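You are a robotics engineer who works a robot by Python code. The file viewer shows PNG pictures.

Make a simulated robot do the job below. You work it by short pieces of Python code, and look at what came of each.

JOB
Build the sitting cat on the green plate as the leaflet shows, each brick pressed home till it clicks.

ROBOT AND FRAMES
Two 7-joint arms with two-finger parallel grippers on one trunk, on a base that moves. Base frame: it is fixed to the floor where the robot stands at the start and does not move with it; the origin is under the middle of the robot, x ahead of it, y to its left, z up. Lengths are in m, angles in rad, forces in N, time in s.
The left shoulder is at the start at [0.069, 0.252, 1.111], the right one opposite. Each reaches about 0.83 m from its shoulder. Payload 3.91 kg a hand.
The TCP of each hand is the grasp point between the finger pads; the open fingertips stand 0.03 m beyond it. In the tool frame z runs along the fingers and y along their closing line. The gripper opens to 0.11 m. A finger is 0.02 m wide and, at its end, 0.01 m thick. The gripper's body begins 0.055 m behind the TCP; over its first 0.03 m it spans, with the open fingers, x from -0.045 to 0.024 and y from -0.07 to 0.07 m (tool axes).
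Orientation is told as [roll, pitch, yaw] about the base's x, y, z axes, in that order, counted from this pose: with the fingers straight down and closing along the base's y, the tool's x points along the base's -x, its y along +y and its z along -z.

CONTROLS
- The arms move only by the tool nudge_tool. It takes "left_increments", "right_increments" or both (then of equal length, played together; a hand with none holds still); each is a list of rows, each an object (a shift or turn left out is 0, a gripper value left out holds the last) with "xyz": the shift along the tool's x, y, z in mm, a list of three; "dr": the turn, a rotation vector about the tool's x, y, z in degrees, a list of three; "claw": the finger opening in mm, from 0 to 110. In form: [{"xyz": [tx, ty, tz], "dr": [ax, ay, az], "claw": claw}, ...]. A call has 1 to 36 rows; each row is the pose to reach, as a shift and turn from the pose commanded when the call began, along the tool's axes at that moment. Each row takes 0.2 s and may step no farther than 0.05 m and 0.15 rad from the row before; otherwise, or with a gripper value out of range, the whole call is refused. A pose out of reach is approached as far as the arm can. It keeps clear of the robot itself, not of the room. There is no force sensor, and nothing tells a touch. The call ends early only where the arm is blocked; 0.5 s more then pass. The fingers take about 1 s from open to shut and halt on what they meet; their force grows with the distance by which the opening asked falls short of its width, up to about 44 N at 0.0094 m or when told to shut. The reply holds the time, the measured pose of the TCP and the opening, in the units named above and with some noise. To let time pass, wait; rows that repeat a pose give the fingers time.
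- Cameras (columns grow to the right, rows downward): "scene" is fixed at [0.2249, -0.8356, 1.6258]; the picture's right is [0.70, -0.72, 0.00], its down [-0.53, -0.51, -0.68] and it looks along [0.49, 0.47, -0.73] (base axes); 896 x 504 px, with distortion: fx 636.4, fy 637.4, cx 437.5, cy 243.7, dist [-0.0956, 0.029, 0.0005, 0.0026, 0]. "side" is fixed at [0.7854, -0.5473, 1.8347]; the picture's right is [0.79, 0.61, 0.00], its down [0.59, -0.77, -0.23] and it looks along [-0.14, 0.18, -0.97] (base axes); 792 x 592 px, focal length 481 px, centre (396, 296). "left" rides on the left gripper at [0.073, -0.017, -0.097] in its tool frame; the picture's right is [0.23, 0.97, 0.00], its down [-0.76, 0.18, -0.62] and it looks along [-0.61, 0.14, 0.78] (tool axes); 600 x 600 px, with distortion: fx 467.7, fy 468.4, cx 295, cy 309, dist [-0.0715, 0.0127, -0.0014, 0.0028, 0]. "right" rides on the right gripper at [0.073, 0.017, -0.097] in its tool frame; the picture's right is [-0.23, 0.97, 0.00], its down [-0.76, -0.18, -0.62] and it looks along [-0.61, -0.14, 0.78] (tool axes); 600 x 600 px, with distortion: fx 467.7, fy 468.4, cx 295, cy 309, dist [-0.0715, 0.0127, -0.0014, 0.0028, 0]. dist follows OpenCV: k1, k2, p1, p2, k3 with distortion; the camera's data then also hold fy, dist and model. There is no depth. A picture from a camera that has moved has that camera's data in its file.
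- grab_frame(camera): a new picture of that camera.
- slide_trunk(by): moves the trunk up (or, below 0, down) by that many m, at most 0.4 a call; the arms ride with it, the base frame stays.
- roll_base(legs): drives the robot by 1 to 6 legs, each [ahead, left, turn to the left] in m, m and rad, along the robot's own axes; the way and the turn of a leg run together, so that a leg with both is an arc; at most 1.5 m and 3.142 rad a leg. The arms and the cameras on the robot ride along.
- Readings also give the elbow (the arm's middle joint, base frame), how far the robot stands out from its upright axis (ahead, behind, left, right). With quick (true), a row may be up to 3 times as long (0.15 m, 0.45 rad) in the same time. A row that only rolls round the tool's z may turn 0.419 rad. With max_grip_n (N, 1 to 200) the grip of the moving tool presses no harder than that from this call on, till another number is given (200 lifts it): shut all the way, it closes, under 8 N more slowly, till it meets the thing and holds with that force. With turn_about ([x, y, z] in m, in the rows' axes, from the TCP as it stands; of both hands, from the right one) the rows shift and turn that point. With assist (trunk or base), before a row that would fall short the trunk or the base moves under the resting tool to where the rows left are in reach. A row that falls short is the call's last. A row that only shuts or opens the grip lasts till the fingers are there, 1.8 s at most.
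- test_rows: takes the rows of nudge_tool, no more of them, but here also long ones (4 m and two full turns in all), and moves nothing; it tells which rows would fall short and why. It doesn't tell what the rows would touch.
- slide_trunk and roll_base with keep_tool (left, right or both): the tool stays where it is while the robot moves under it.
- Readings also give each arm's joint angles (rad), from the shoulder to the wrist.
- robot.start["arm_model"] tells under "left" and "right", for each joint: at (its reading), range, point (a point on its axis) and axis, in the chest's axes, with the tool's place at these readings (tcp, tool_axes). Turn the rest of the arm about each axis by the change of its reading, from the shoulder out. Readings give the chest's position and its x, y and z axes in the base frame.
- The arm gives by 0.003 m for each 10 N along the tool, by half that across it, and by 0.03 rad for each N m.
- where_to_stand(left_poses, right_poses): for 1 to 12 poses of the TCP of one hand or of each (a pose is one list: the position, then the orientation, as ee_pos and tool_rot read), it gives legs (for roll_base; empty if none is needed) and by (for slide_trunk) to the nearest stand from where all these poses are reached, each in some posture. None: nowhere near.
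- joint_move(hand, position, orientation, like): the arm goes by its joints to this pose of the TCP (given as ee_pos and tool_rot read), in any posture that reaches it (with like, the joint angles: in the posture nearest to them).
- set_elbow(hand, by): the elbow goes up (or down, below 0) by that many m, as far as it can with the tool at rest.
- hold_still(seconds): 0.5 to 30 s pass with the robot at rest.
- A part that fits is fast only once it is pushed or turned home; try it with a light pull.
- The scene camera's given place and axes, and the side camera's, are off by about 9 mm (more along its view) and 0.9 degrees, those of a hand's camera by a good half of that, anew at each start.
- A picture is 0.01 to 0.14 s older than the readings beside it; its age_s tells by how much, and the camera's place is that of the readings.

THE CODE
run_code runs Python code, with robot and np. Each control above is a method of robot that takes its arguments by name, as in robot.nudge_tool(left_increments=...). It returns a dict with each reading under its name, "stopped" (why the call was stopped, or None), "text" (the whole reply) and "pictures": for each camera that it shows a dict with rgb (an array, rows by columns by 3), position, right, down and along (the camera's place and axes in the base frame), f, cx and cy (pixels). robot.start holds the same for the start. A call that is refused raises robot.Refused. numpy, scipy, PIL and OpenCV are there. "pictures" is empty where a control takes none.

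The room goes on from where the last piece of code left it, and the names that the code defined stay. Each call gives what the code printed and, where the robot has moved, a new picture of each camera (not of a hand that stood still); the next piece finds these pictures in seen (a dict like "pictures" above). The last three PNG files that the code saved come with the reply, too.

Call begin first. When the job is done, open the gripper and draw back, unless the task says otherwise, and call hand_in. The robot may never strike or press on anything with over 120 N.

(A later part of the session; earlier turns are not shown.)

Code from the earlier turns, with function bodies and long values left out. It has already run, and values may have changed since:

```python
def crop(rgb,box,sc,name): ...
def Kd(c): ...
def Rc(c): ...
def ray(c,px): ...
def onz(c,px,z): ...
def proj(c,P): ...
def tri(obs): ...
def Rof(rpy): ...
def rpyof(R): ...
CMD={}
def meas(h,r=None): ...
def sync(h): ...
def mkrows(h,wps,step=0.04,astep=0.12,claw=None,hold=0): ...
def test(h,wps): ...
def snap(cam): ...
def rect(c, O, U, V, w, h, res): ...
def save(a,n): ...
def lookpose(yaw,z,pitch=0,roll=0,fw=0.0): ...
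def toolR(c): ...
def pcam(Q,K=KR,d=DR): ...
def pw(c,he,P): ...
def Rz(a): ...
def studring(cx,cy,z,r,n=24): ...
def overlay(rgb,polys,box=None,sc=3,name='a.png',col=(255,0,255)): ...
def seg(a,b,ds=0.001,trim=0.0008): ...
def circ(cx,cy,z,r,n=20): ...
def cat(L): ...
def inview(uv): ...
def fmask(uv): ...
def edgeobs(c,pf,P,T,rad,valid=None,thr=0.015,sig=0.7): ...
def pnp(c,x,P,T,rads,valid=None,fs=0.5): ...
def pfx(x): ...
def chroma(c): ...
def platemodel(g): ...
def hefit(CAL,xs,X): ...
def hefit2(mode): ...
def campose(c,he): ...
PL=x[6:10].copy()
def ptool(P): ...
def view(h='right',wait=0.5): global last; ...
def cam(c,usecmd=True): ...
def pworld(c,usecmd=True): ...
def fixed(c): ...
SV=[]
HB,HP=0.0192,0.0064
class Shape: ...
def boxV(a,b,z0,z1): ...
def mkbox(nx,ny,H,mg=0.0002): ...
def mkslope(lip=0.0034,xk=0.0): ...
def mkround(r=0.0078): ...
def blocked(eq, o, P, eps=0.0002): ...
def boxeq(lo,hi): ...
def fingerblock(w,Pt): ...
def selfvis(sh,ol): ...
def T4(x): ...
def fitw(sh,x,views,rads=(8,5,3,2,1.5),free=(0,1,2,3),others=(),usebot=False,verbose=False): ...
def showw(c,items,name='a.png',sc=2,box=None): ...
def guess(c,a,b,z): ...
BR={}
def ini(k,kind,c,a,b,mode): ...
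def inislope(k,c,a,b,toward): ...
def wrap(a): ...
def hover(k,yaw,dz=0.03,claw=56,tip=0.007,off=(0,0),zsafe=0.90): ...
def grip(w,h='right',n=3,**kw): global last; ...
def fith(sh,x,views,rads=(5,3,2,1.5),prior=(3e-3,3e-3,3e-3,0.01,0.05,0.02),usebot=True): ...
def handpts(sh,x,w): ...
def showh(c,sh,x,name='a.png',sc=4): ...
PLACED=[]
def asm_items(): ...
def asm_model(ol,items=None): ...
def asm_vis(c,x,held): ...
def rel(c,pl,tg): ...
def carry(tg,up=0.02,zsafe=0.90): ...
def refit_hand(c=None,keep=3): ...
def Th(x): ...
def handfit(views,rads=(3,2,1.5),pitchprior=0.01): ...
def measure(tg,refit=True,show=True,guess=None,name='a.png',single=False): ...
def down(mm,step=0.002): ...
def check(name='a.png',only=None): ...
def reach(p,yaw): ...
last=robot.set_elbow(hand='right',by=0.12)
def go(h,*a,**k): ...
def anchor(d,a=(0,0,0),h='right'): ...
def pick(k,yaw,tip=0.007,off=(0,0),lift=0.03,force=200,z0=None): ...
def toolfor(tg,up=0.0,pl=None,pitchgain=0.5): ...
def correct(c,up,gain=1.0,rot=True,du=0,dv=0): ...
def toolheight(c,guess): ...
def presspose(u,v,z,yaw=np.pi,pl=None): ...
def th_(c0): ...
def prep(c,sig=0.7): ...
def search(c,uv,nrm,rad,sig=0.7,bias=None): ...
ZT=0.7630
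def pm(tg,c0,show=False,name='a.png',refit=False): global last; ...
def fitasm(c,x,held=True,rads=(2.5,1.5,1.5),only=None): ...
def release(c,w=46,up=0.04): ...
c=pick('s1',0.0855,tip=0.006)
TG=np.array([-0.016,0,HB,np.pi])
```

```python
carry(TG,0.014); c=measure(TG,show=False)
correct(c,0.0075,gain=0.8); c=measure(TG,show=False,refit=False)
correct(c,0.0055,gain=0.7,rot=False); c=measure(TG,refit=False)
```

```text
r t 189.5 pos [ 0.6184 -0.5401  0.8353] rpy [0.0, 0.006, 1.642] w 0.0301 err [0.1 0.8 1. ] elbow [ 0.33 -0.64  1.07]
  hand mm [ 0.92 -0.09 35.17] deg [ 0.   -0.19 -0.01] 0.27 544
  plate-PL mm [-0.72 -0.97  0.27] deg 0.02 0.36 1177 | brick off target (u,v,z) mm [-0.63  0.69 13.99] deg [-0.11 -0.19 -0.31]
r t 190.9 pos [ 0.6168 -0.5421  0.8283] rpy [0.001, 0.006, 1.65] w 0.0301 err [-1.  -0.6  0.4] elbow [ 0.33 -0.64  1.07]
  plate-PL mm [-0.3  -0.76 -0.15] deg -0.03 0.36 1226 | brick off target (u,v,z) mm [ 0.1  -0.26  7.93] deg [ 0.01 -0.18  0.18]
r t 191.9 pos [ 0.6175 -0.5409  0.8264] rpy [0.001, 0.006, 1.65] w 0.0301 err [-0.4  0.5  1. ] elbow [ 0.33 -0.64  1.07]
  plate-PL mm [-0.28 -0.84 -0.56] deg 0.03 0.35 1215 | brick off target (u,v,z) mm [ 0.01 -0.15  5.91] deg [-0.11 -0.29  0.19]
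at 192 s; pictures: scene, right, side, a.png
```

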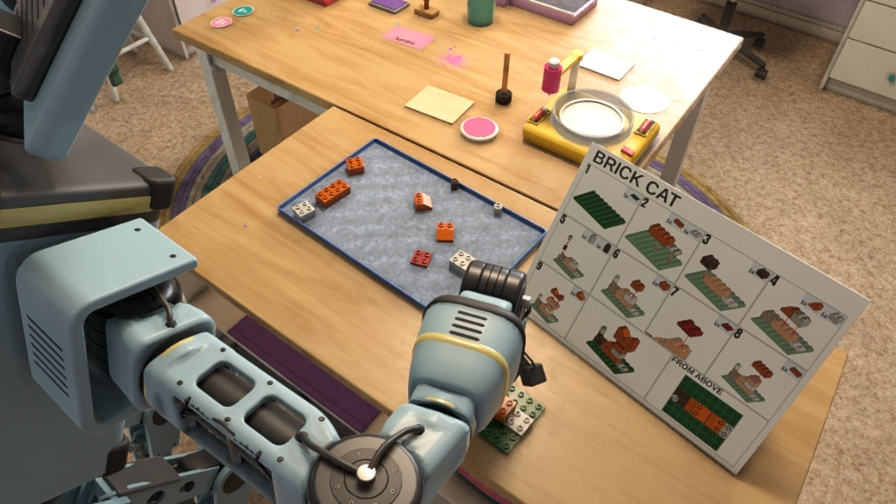

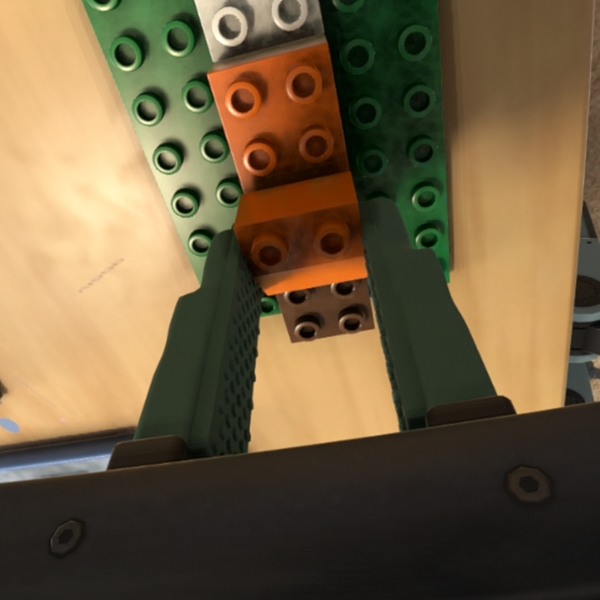

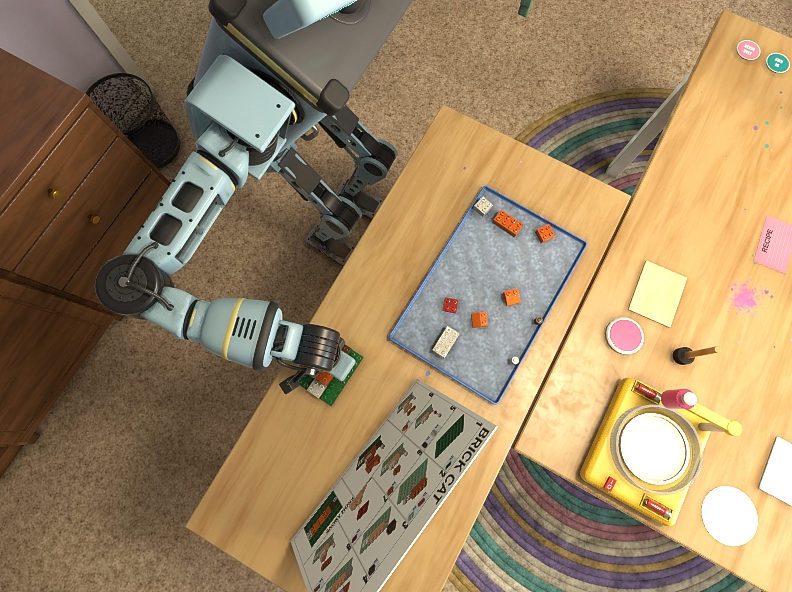

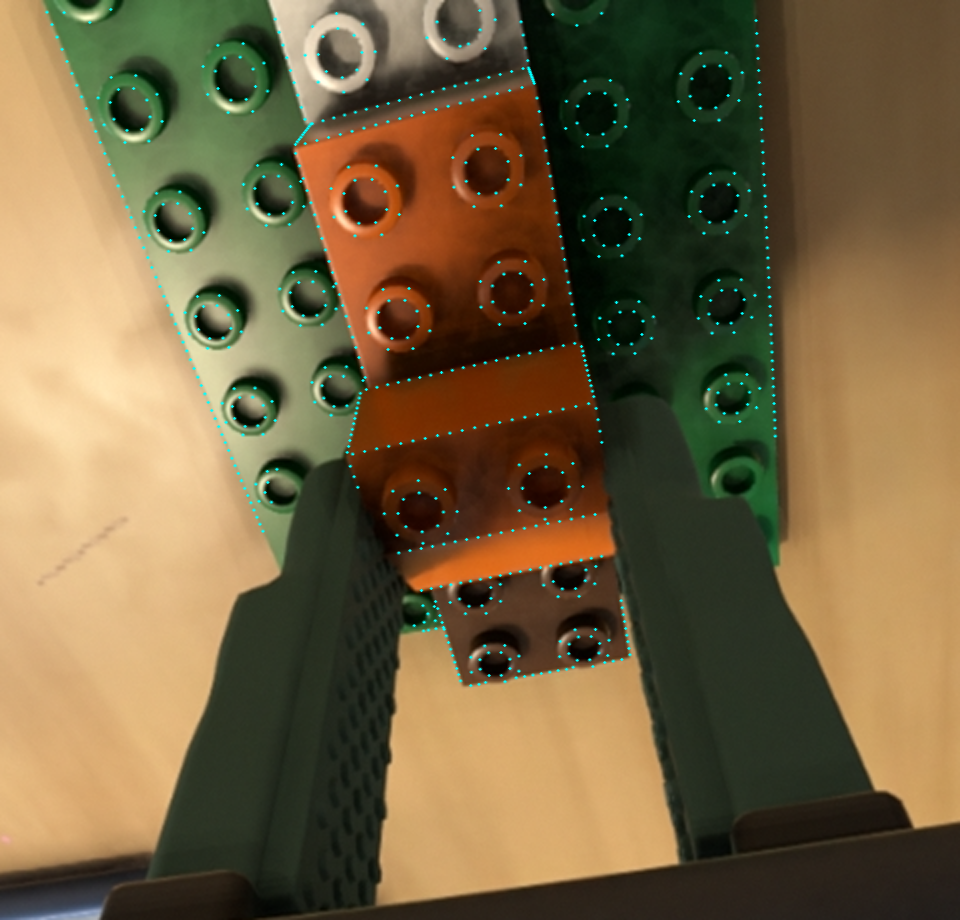

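```python
correct(c,0.0025,gain=0.7,rot=False); c=measure(TG,show=False,refit=False)
if np.abs(c['d'][:2]).max()<0.7:
    for d in (3,3,3,3):
        down(d); c=pm(TG,c)
    c=pm(TG,c,show=True)
```

```text
r t 193.0 pos [ 0.617  -0.541   0.8256] rpy [0.001, 0.006, 1.65] w 0.0301 err [-1.   0.4  3.6] elbow [ 0.33 -0.64  1.07]
  plate-PL mm [-0.17 -1.15 -1.61] deg -0.02 0.37 1209 | brick off target (u,v,z) mm [-0.34 -0.06  3.55] deg [ 0.03 -0.23  0.15]
r t 194.2 pos [ 0.618  -0.5409  0.8236] rpy [-0.001, 0.008, 1.65] w 0.0301 err [-0.   0.5  4.6] elbow [ 0.33 -0.64  1.07]
  plate-PL mm [-0.12 -1.19 -4.09] deg -0.03 0.35 1210 | brick off target (u,v,z) mm [-0.35 -0.07  3.02] deg [ 0.1  -0.3   0.15]
r t 195.9 pos [ 0.6163 -0.5414  0.8214] rpy [-0.001, 0.008, 1.65] w 0.0301 err [-1.7 -0.   5.4] elbow [ 0.33 -0.64  1.07]
  plate-PL mm [-0.17 -1.2  -4.64] deg -0.07 0.34 1219 | brick off target (u,v,z) mm [-0.31 -0.06  0.58] deg [ 0.05 -0.37  0.16]
r t 197.6 pos [ 0.6163 -0.5414  0.8211] rpy [-0.006, 0.008, 1.647] w 0.0301 err [-1.7 -0.   8.1] elbow [ 0.33 -0.64  1.07]
  plate-PL mm [-0.17 -1.09 -7.35] deg -0.08 0.35 1214 | brick off target (u,v,z) mm [-0.33  0.06  0.28] deg [ 0.25 -0.17  0.14]
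r t 199.3 pos [ 0.6163 -0.5415  0.8211] rpy [-0.006, 0.007, 1.647] w 0.0301 err [-1.7 -0.1 11.1] elbow [ 0.33 -0.64  1.07]
  plate-PL mm [ -0.08  -1.04 -10.28] deg 0.02 0.35 1215 | brick off target (u,v,z) mm [-0.35  0.05  0.22] deg [ 0.35 -0.07  0.11]
  plate-PL mm [ -0.08  -1.03 -10.27] deg 0.01 0.36 1213 | brick off target (u,v,z) mm [-0.34  0.05  0.21] deg [ 0.35 -0.05  0.1 ]
at 201 s; pictures: scene, right, side, a.png
```

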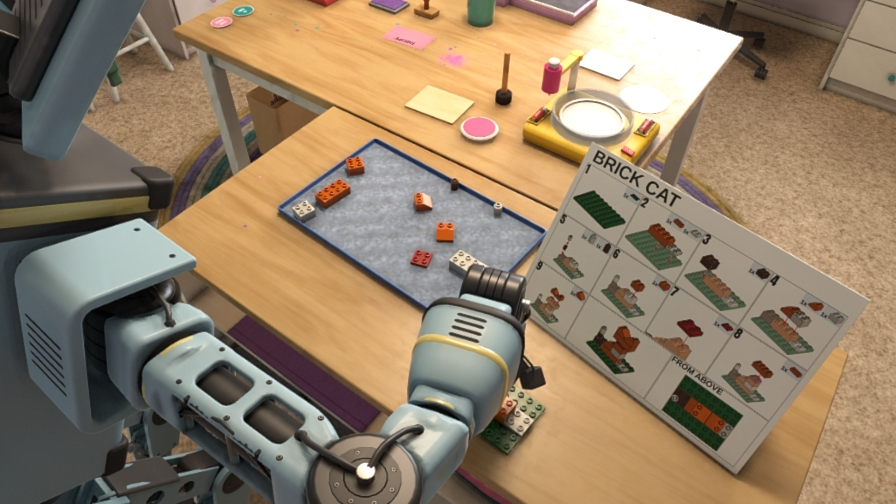

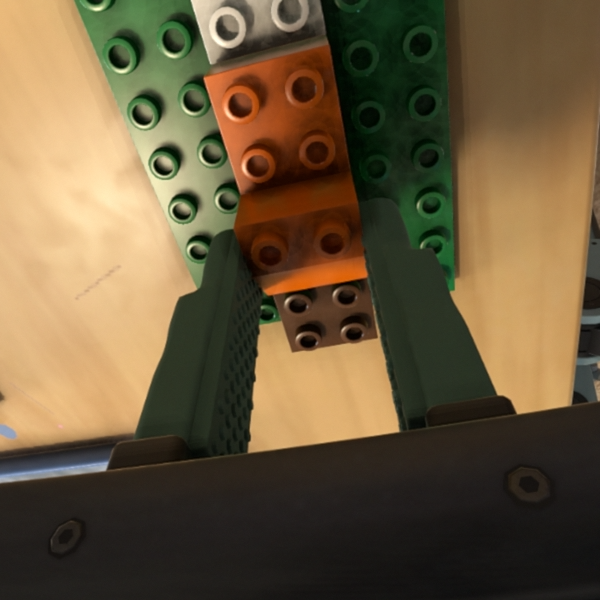

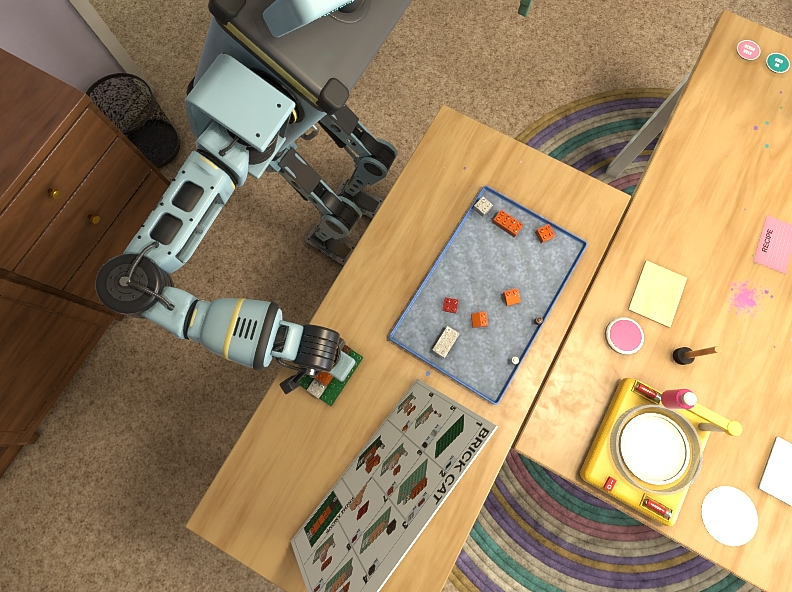

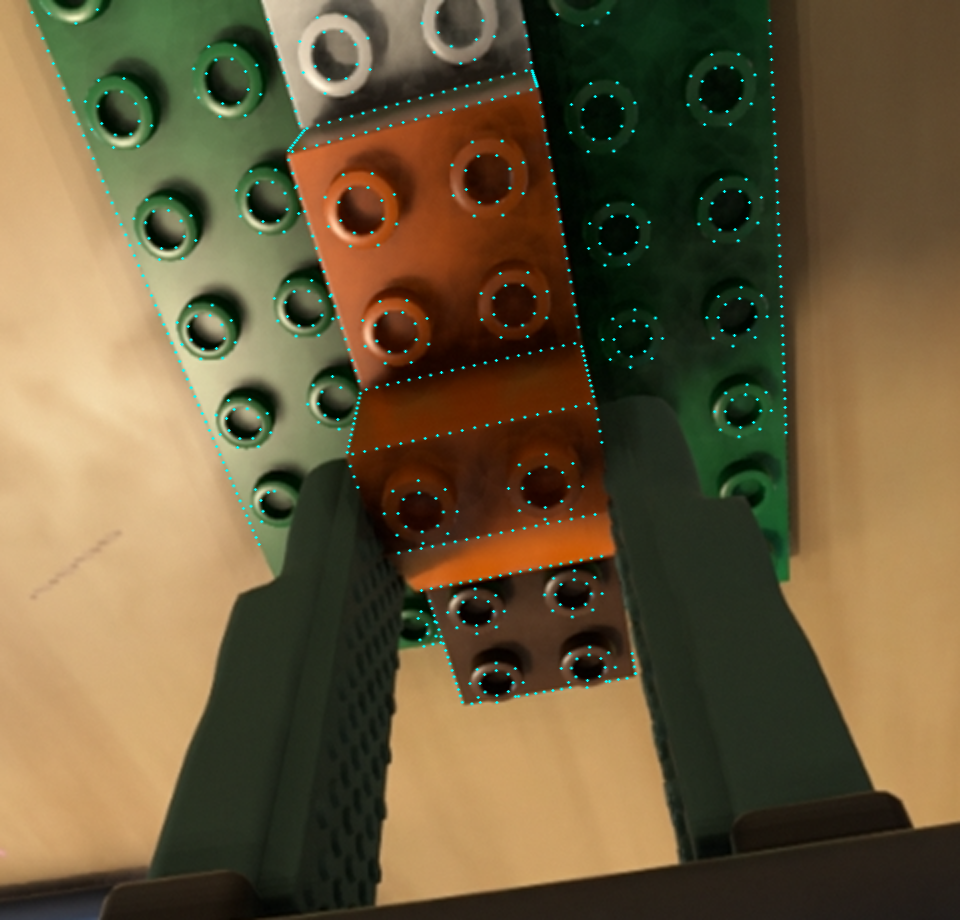

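```python
release(c); PLACED.append(('s1','sl',TG.copy()))
c=check('b.png',only=['s1','br22','o24b']); PL[[0,1,3]]=c['pl'][[0,1,3]]
print('rim',onz(fixed(SV[3]),[(415,90),(445,150),(477,212),(300,305)],0.772))
print(reach(BR['w22'][1],-0.123))
c=hover('w22',-0.123,claw=46,dz=0.022)
print(last['right_joint angles'])
```

```text
r t 202.6 pos [ 0.6164 -0.5414  0.8211] rpy [-0.005, 0.004, 1.649] w 0.0301 err [-1.6 -0.   1.1] elbow [ 0.33 -0.64  1.07]
grip 0.0464 None
r t 205.0 pos [ 0.6169 -0.5408  0.8621] rpy [-0.005, 0.004, 1.649] w 0.0464 err [-1.1  0.6  2.1] elbow [ 0.33 -0.64  1.08]
  plate-PL mm [-0.12 -0.98 -0.77] deg -0.07 0.27 888
   o24b dz only 0.53 0.31 288 | free [ 0.05 -0.05  0.74] 0.2 0.27
   br22 dz only 0.03 0.24 221 | free [0.17 0.03 0.28] 0.1 0.25
   s1 dz only 0.9 0.22 304 | free [-0.27  0.09  0.33] -0.16 0.19
rim [[ 0.6475 -0.0633  0.772 ]
 [ 0.6444 -0.0312  0.772 ]
 [ 0.6399  0.008   0.772 ]
 [ 0.7483  0.017   0.772 ]]
every row is in reach
r t 211.2 pos [ 0.6679 -0.0381  0.8215] rpy [-0.002, -0.005, -0.127] w 0.0464 err [ 0.6  0.1 -0.5] elbow [ 0.61 -0.34  1.01]
w22 fit [ 0.6687 -0.0393  0.763   1.4493] 0.49 306 free z [ 0.668  -0.0391  0.7645  1.4529] 0.17
[1.932, 0.311, -1.492, 1.667, 1.384, -1.607, 1.607]
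at 212 s; pictures: scene, right, side, b.png, a.png
```

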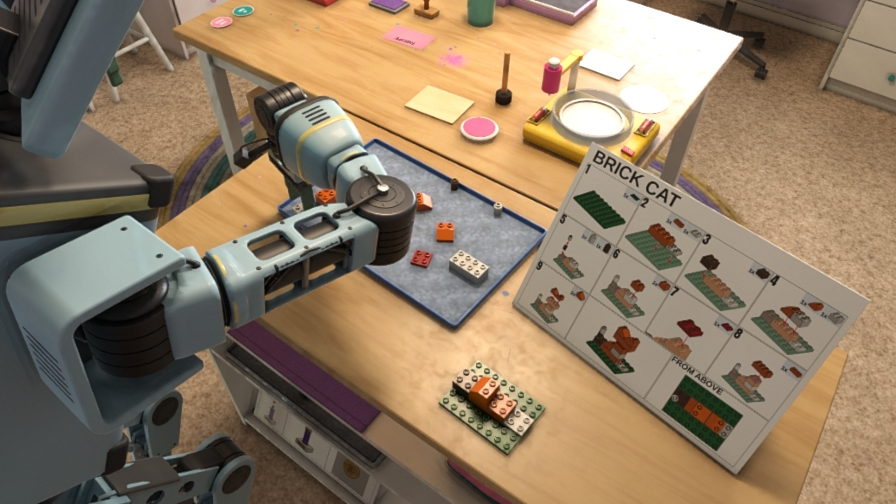

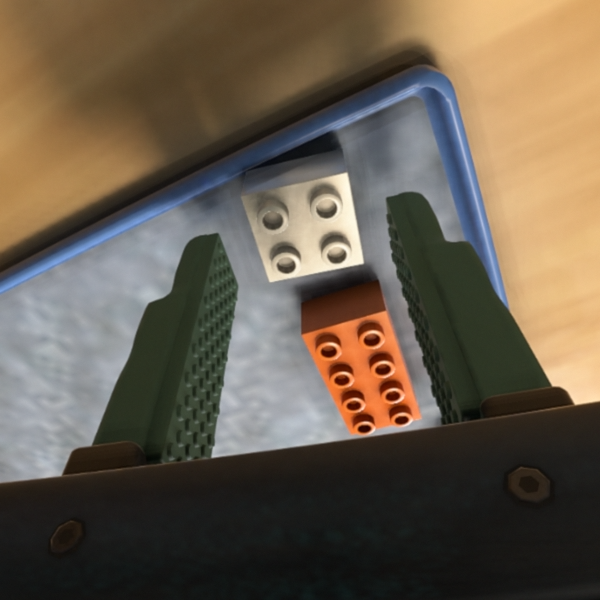

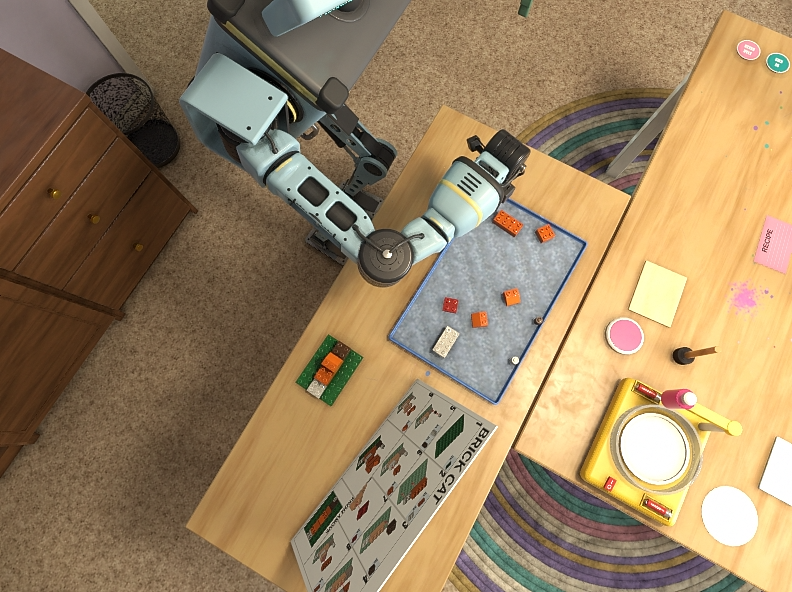

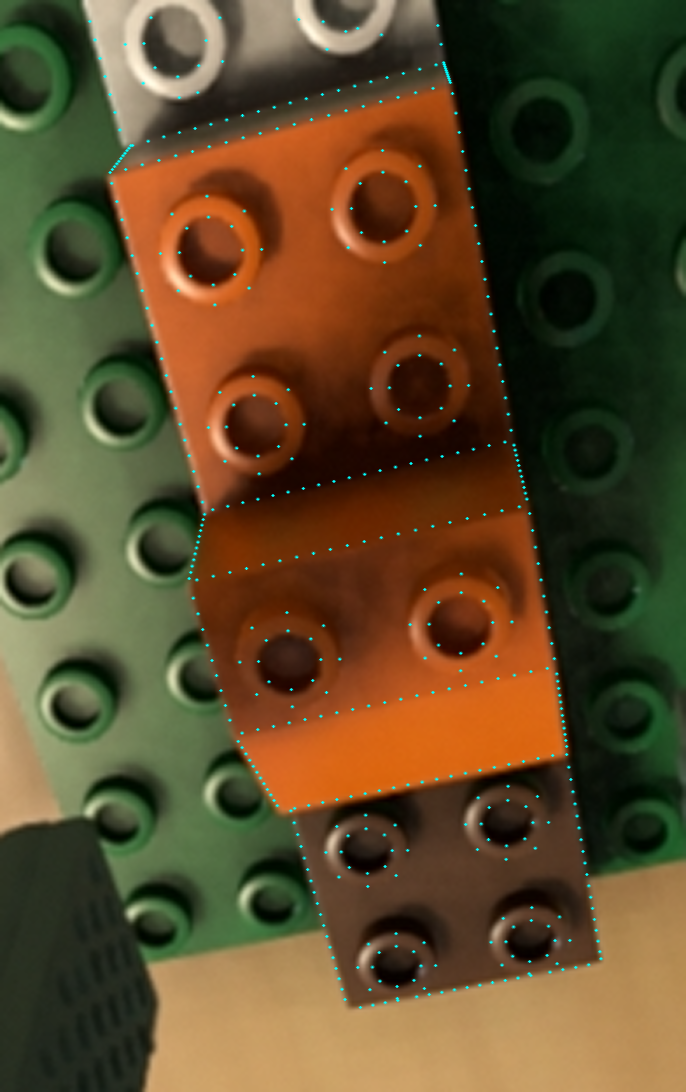

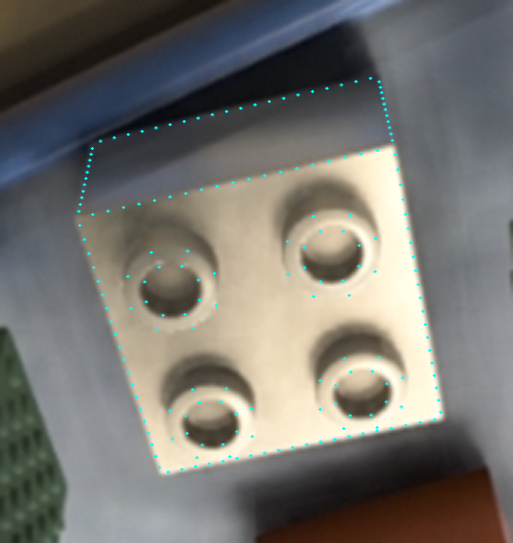

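```python
grip(41)
BR['w22'][1]=np.array([0.6683,-0.0392,ZT,1.452])
c=pick('w22',-0.119,tip=0.0085,off=(-0.0015,0))
TG=np.array([0.016,0,HB,np.pi])
```

```text
grip 0.0414 None
r t 213.6 pos [ 0.6698 -0.0403  0.8006] rpy [-0.003, -0.005, -0.124] w 0.0414 err [ 0.  -0.9 -0.9] elbow [ 0.61 -0.34  1.  ]
grip 0.0302 None
r t 215.7 pos [ 0.6706 -0.0405  0.8305] rpy [-0.001, -0.001, -0.126] w 0.0302 err [ 0.8 -1.1 -1. ] elbow [ 0.61 -0.34  1.01]
in hand (loose) mm [ 2.6993 -0.171  37.5248] deg [-0.0605 -0.1193 -0.4557] 0.2 292
in hand mm [ 2.7044 -0.1471 37.516 ] deg [-0.0001 -0.118  -0.4106] 0.19 292
at 216 s; pictures: scene, right, side, a.png
```

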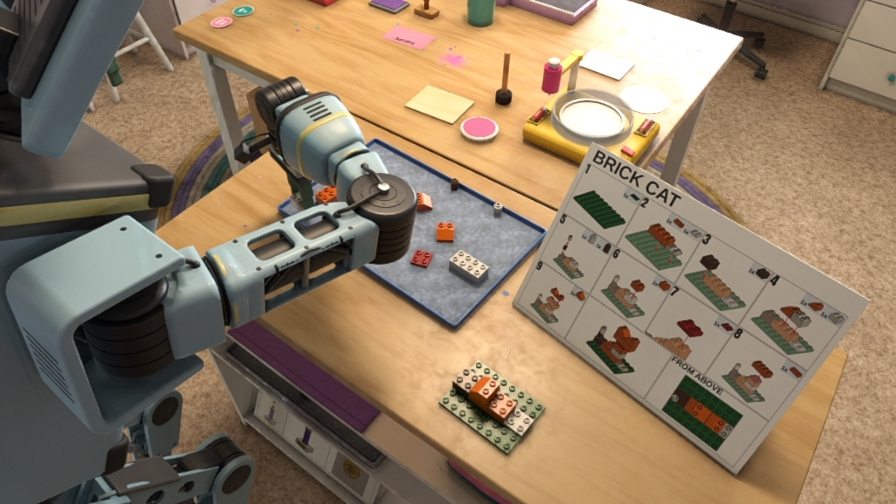

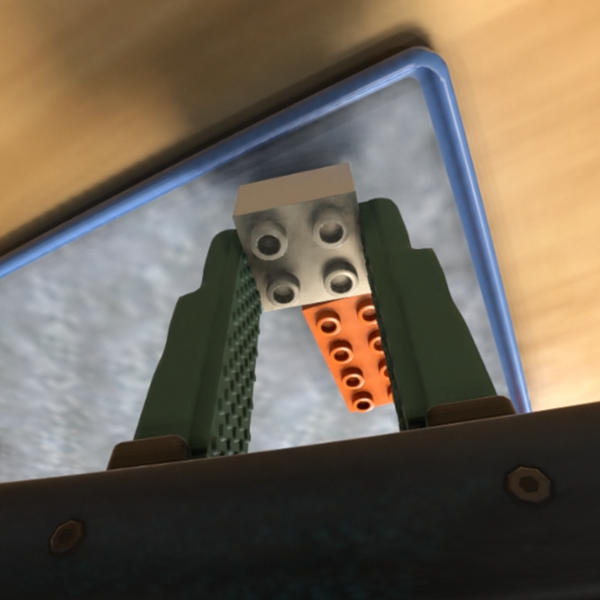

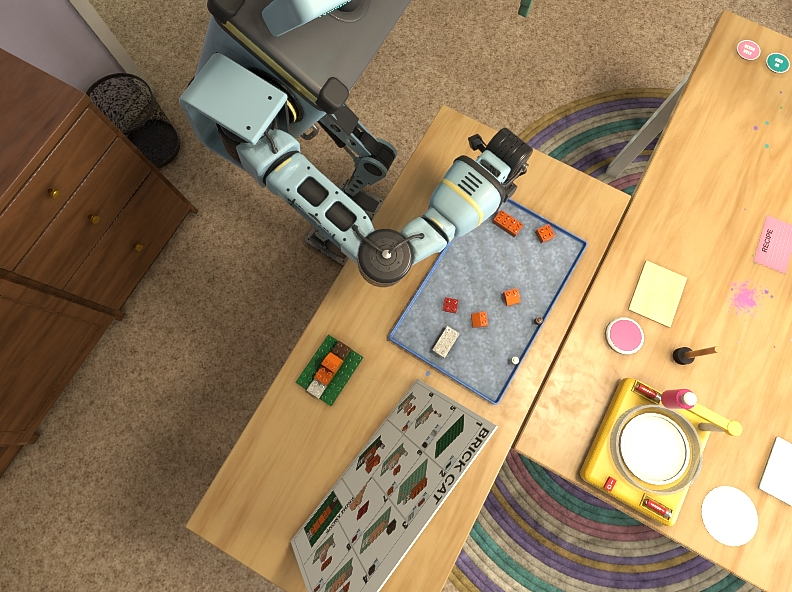

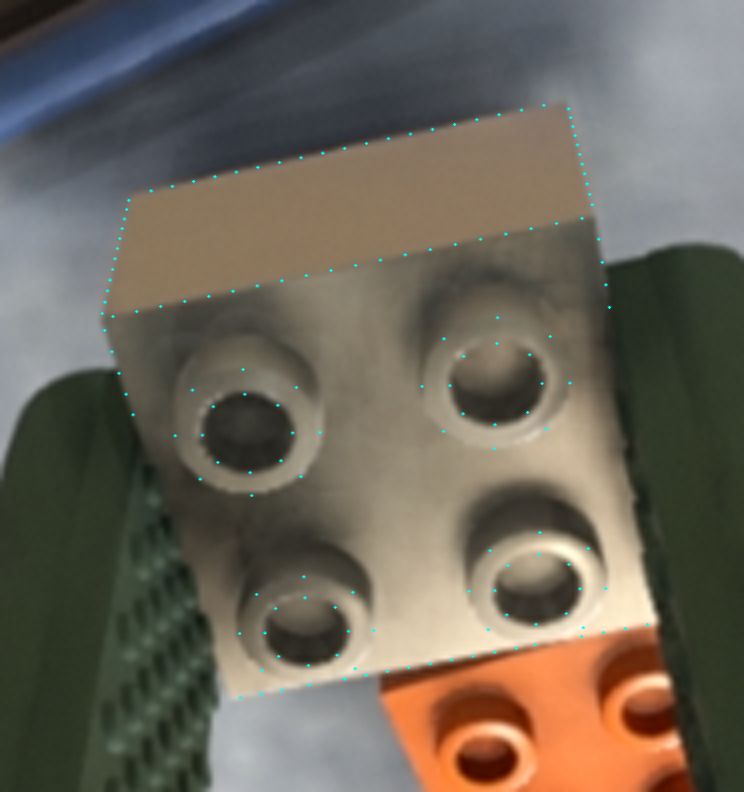

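```python
carry(TG+[0.002,0,0,0],0.027,zsafe=0.91); c=measure(TG,show=False)
correct(c,0.008,gain=0.8,du=1.5,rot=True); c=measure(TG,show=False,refit=False)
correct(c,0.006,gain=0.8,du=0.1,rot=False); c=measure(TG,refit=False)
```

```text
r t 222.6 pos [ 0.6206 -0.5745  0.8498] rpy [-0.002, 0.006, 1.651] w 0.0302 err [ 0.1 -0.6  0.4] elbow [ 0.32 -0.64  1.07]
  hand mm [ 2.71 -0.14 37.47] deg [ 0.   -0.09 -0.52] 0.21 569
  plate-PL mm [-0.01  0.74 -0.62] deg 0.11 0.27 1389 | brick off target (u,v,z) mm [ 2.94 -0.07 27.68] deg [ 0.03 -0.26 -0.27]
r t 224.4 pos [ 0.6207 -0.5731  0.8314] rpy [-0.002, 0.006, 1.651] w 0.0302 err [ 0.2 -0.3  1.6] elbow [ 0.33 -0.64  1.07]
  plate-PL mm [ 0.05  0.6  -0.47] deg 0.07 0.3 1441 | brick off target (u,v,z) mm [ 1.74 -0.03  7.86] deg [ 0.07 -0.31 -0.28]
r t 225.4 pos [ 0.6199 -0.572   0.8293] rpy [-0.002, 0.006, 1.651] w 0.0302 err [-0.5 -0.5  1.4] elbow [ 0.32 -0.64  1.07]
  plate-PL mm [-0.08  0.52 -0.23] deg 0.13 0.32 1481 | brick off target (u,v,z) mm [0.34 0.11 5.77] deg [ 0.06 -0.28 -0.28]
at 226 s; pictures: scene, right, side, a.png
```

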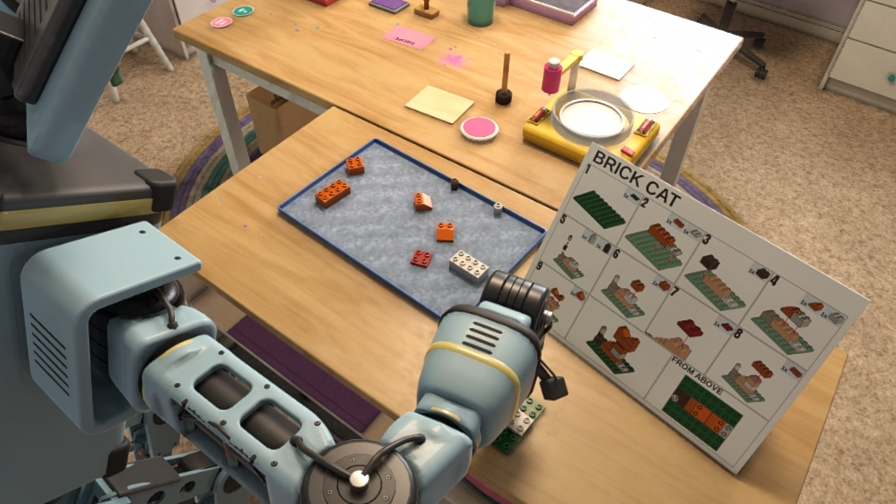

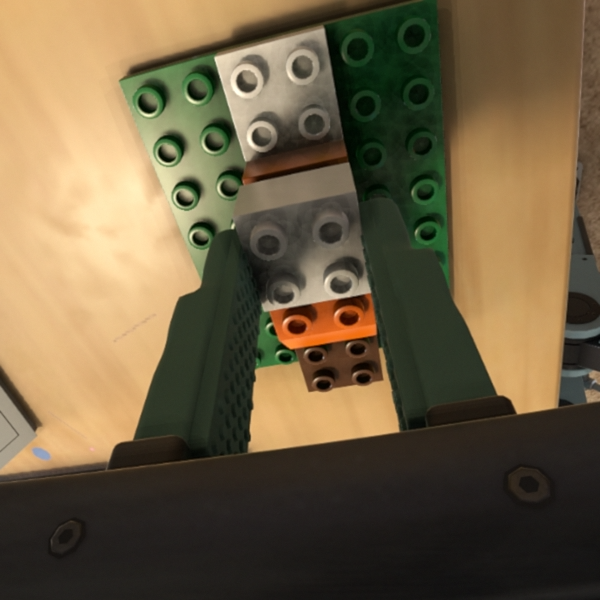

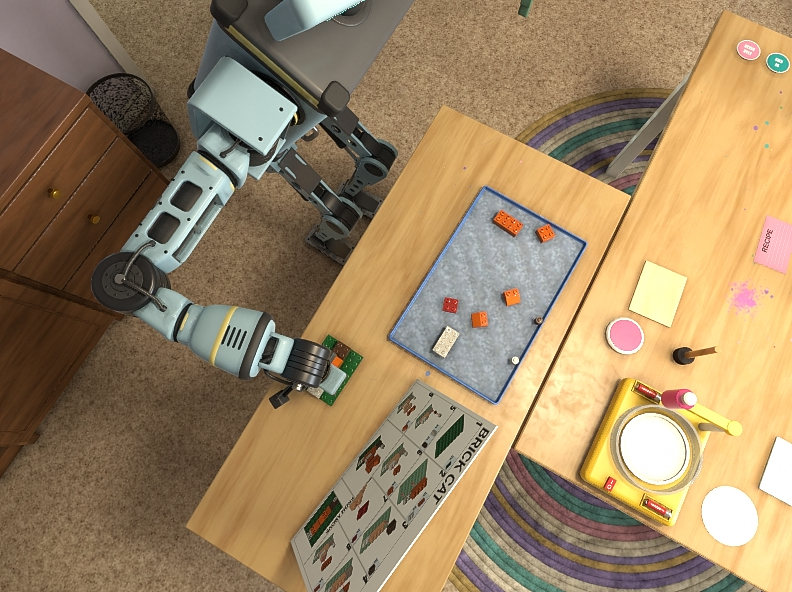

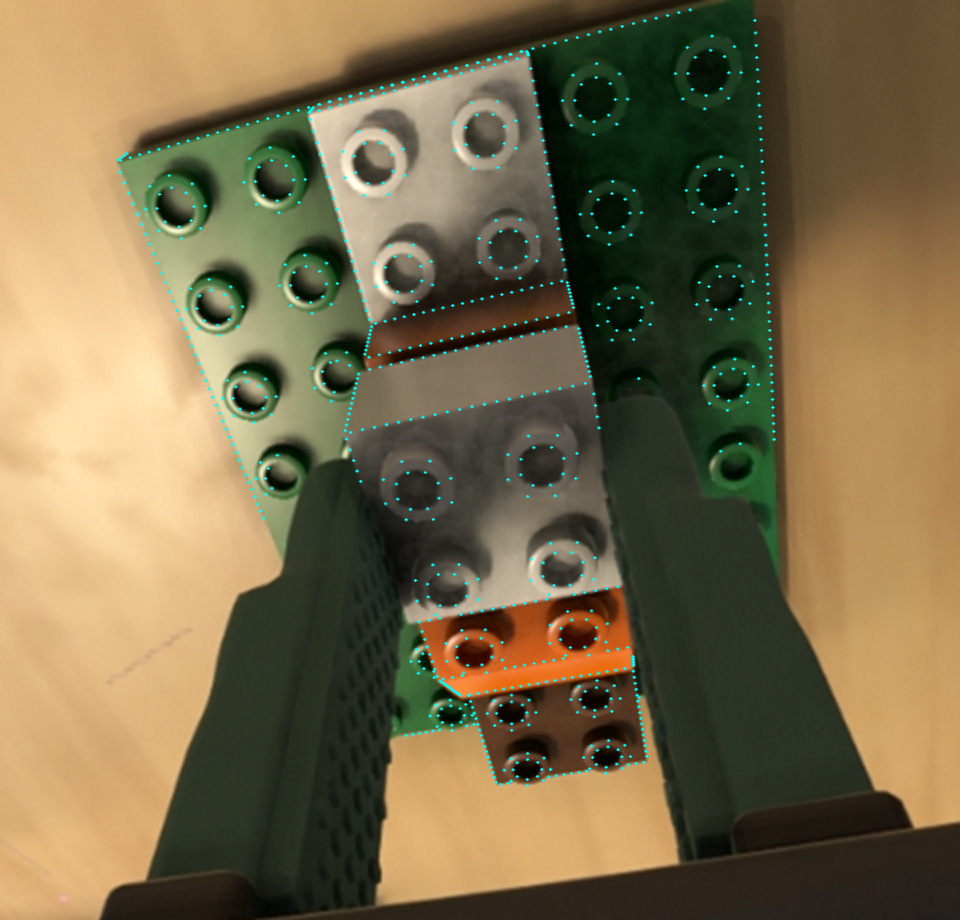

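```python
correct(c,0.0025,gain=0.7,rot=False); c=measure(TG,show=False,refit=False)
if np.abs(c['d'][:2]).max()<0.7:
    for d in (3,3,3,3):
        down(d); c=pm(TG,c)
```

```text
r t 227.0 pos [ 0.6205 -0.5727  0.8259] rpy [-0.003, 0.006, 1.651] w 0.0302 err [ 0.2 -1.4  1.3] elbow [ 0.32 -0.65  1.07]
  plate-PL mm [-0.05  0.17 -0.88] deg -0.08 0.32 1464 | brick off target (u,v,z) mm [-0.23  0.06  3.15] deg [ 0.02 -0.3  -0.13]
r t 228.2 pos [ 0.6203 -0.5728  0.8254] rpy [-0.006, 0.005, 1.651] w 0.0302 err [-0.  -1.5  3.8] elbow [ 0.32 -0.65  1.07]
  plate-PL mm [ 0.14  0.2  -3.38] deg -0.04 0.31 1425 | brick off target (u,v,z) mm [-0.23  0.03  2.64] deg [ 0.28 -0.28 -0.13]
r t 230.0 pos [ 0.6188 -0.5723  0.8233] rpy [-0.003, 0.009, 1.651] w 0.0302 err [-1.5 -1.   4.7] elbow [ 0.33 -0.64  1.07]
  plate-PL mm [ 0.13  0.2  -3.8 ] deg -0.14 0.32 1424 | brick off target (u,v,z) mm [-0.21  0.03  0.07] deg [ 0.23 -0.32 -0.17]
r t 231.6 pos [ 0.6188 -0.5723  0.823 ] rpy [-0.003, 0.009, 1.651] w 0.0302 err [-1.5 -1.   7.4] elbow [ 0.32 -0.65  1.07]
  plate-PL mm [ 0.13  0.21 -6.53] deg -0.14 0.31 1421 | brick off target (u,v,z) mm [-0.21  0.02 -0.2 ] deg [ 0.23 -0.29 -0.18]
r t 233.3 pos [ 0.6189 -0.5724  0.823 ] rpy [-0.003, 0.009, 1.651] w 0.0302 err [-1.4 -1.1 10.4] elbow [ 0.32 -0.65  1.07]
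  plate-PL mm [ 0.1   0.25 -9.49] deg -0.14 0.32 1411 | brick off target (u,v,z) mm [-0.22  0.03 -0.25] deg [ 0.19 -0.21 -0.19]
at 234 s; pictures: scene, right, side
```

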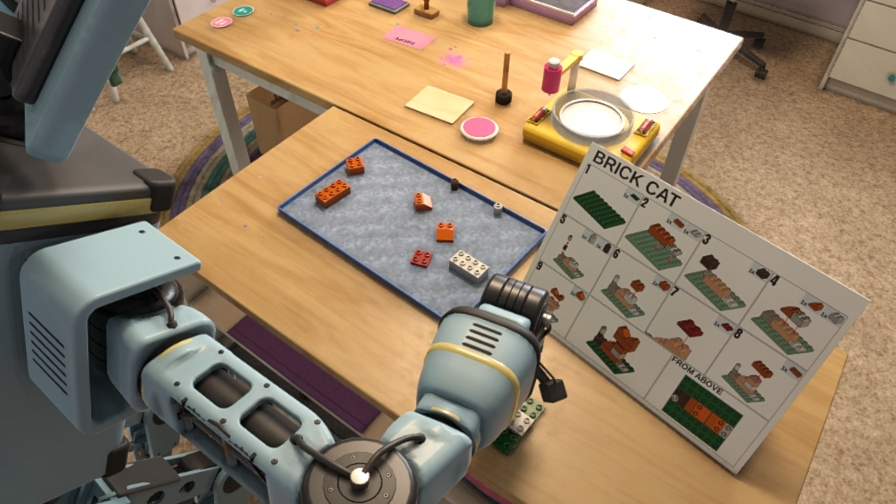

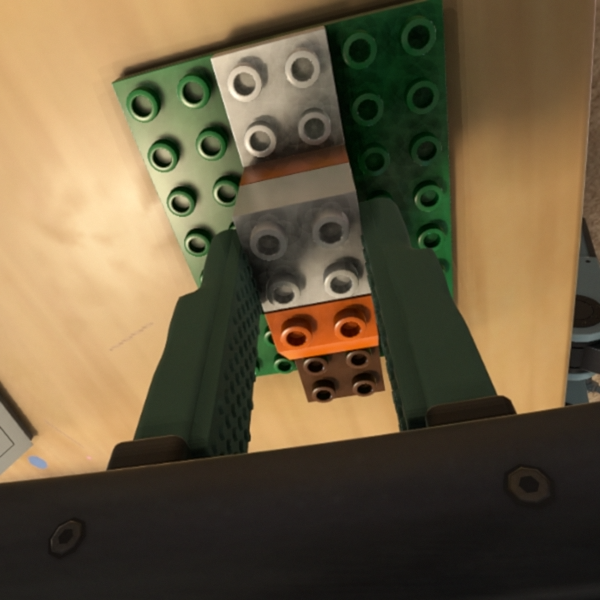

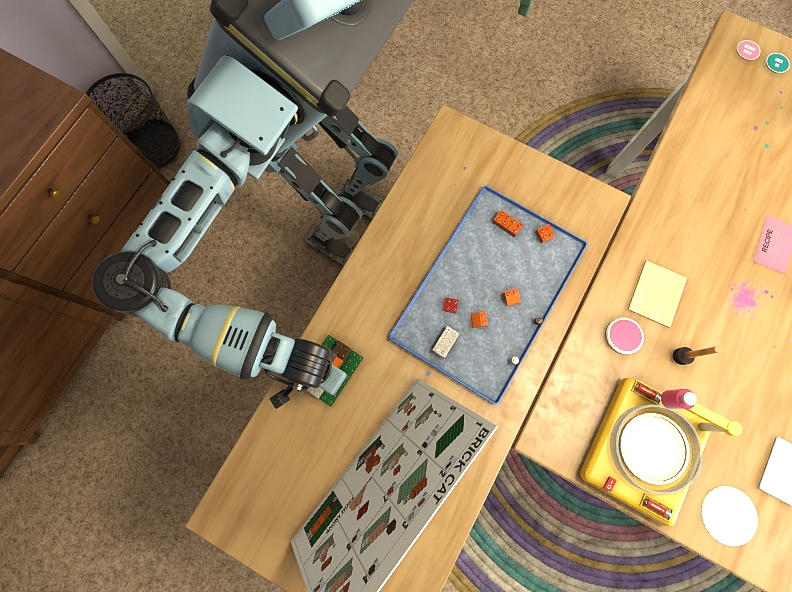

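```python
release(c); PLACED.append(('w22','22',TG.copy()))
c=check(None,only=['s1','w22']); PL[[0,1,3]]=c['pl'][[0,1,3]]
print(test('right',[((0.56,-0.56,0.88),(0,0,0.2)),((0.545,-0.56,0.82),(0,-0.35,0.2))]))
```

```text
r t 235.8 pos [ 0.619  -0.5728  0.823 ] rpy [-0.002, 0.005, 1.652] w 0.0302 err [-1.3 -1.5  1.2] elbow [ 0.33 -0.65  1.07]
grip 0.0461 None
r t 238.3 pos [ 0.6206 -0.5722  0.8641] rpy [-0.002, 0.005, 1.652] w 0.0461 err [ 0.3 -0.9  2.3] elbow [ 0.32 -0.64  1.07]
  plate-PL mm [ 0.02  0.3  -0.31] deg -0.08 0.24 1025
   s1 dz only 0.89 0.27 273 | free [-0.18  0.08  0.61] 0.07 0.24
   w22 dz only 0.35 0.29 315 | free [-0.07  0.11  0.16] -0.22 0.23
every row is in reach
at 239 s; pictures: scene, right, side
```

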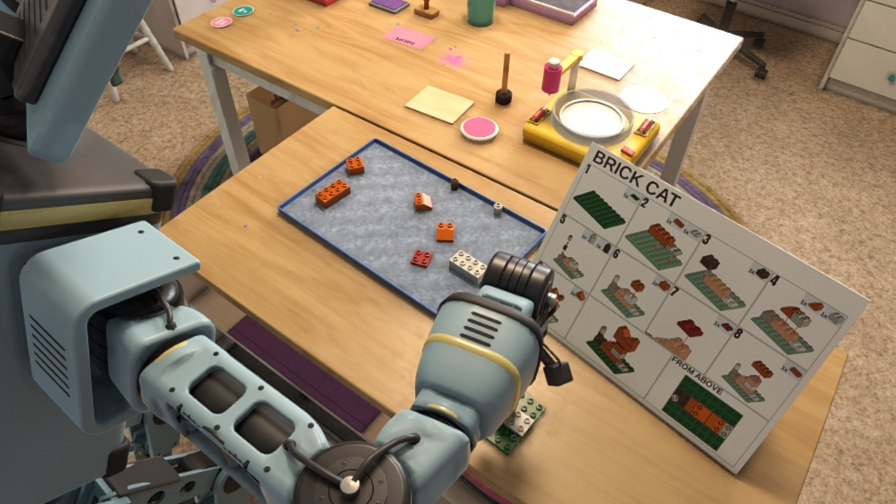

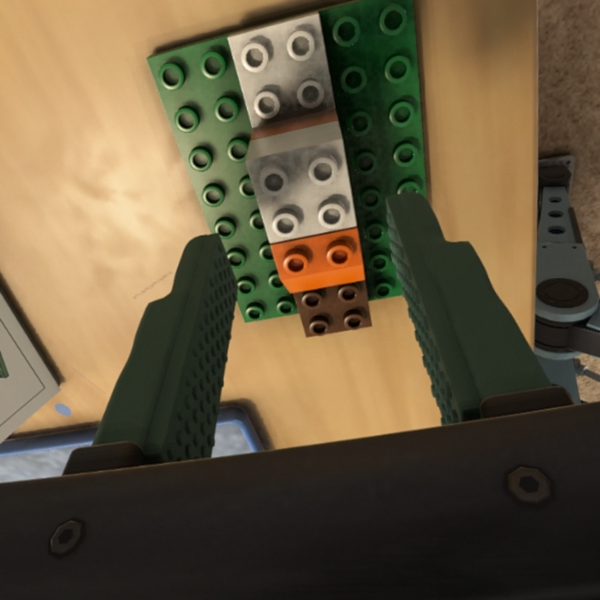

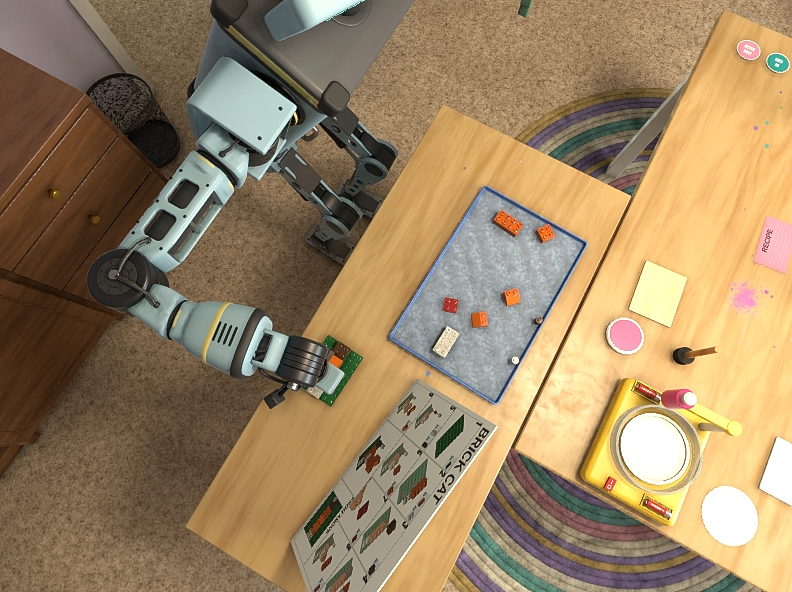

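```python
go('right',(0.62,-0.57,0.89),claw=110,quiet=True)
go('right',(0.56,-0.56,0.89),(0,0,0.2),quiet=True)
go('right',(0.555,-0.56,0.82),(0,-0.3,0.2),step=0.02)
c=check('a.png')
def sideimg(c,name,zmax=0.06,v=-0.0159,res=0.00012):
    R,t=T4(c['pl']); O=R@np.array([-0.07,v,zmax])+t
    im=rect(fixed(c),O,R[:,0],np.array([0,0,-1.]),0.14,zmax+0.01,res); im=(255*(im/255.)**0.7).astype('u1'); save(im,name)
sideimg(c,'b.png')
```

```text
r t 243.9 pos [ 0.5548 -0.559   0.8206] rpy [-0.001, -0.301, 0.201] w 0.11 err [-0.2  1.   0.6] elbow [ 0.21 -0.64  1.1 ]
  plate-PL mm [ 0.12 -1.51 -0.73] deg 0.03 0.22 838
   o24b dz only 0.6 0.27 123 | free [ 0.06 -0.21  0.78] -0.48 0.23
   wp dz only 0.07 0.22 189 | free [-0.   -0.15  0.17] 0.21 0.2
   br22 dz only 0.1 0.27 260 | free [-0.05 -0.02  0.1 ] 0.47 0.24
   s1 dz only 0.48 0.41 265 | free [ 0.32 -2.5   1.88] -0.16 0.39
   w22 dz only 0.15 0.23 313 | free [-0.02  0.1   0.11] 0.54 0.19
at 244 s; pictures: scene, right, side, a.png, b.png
```

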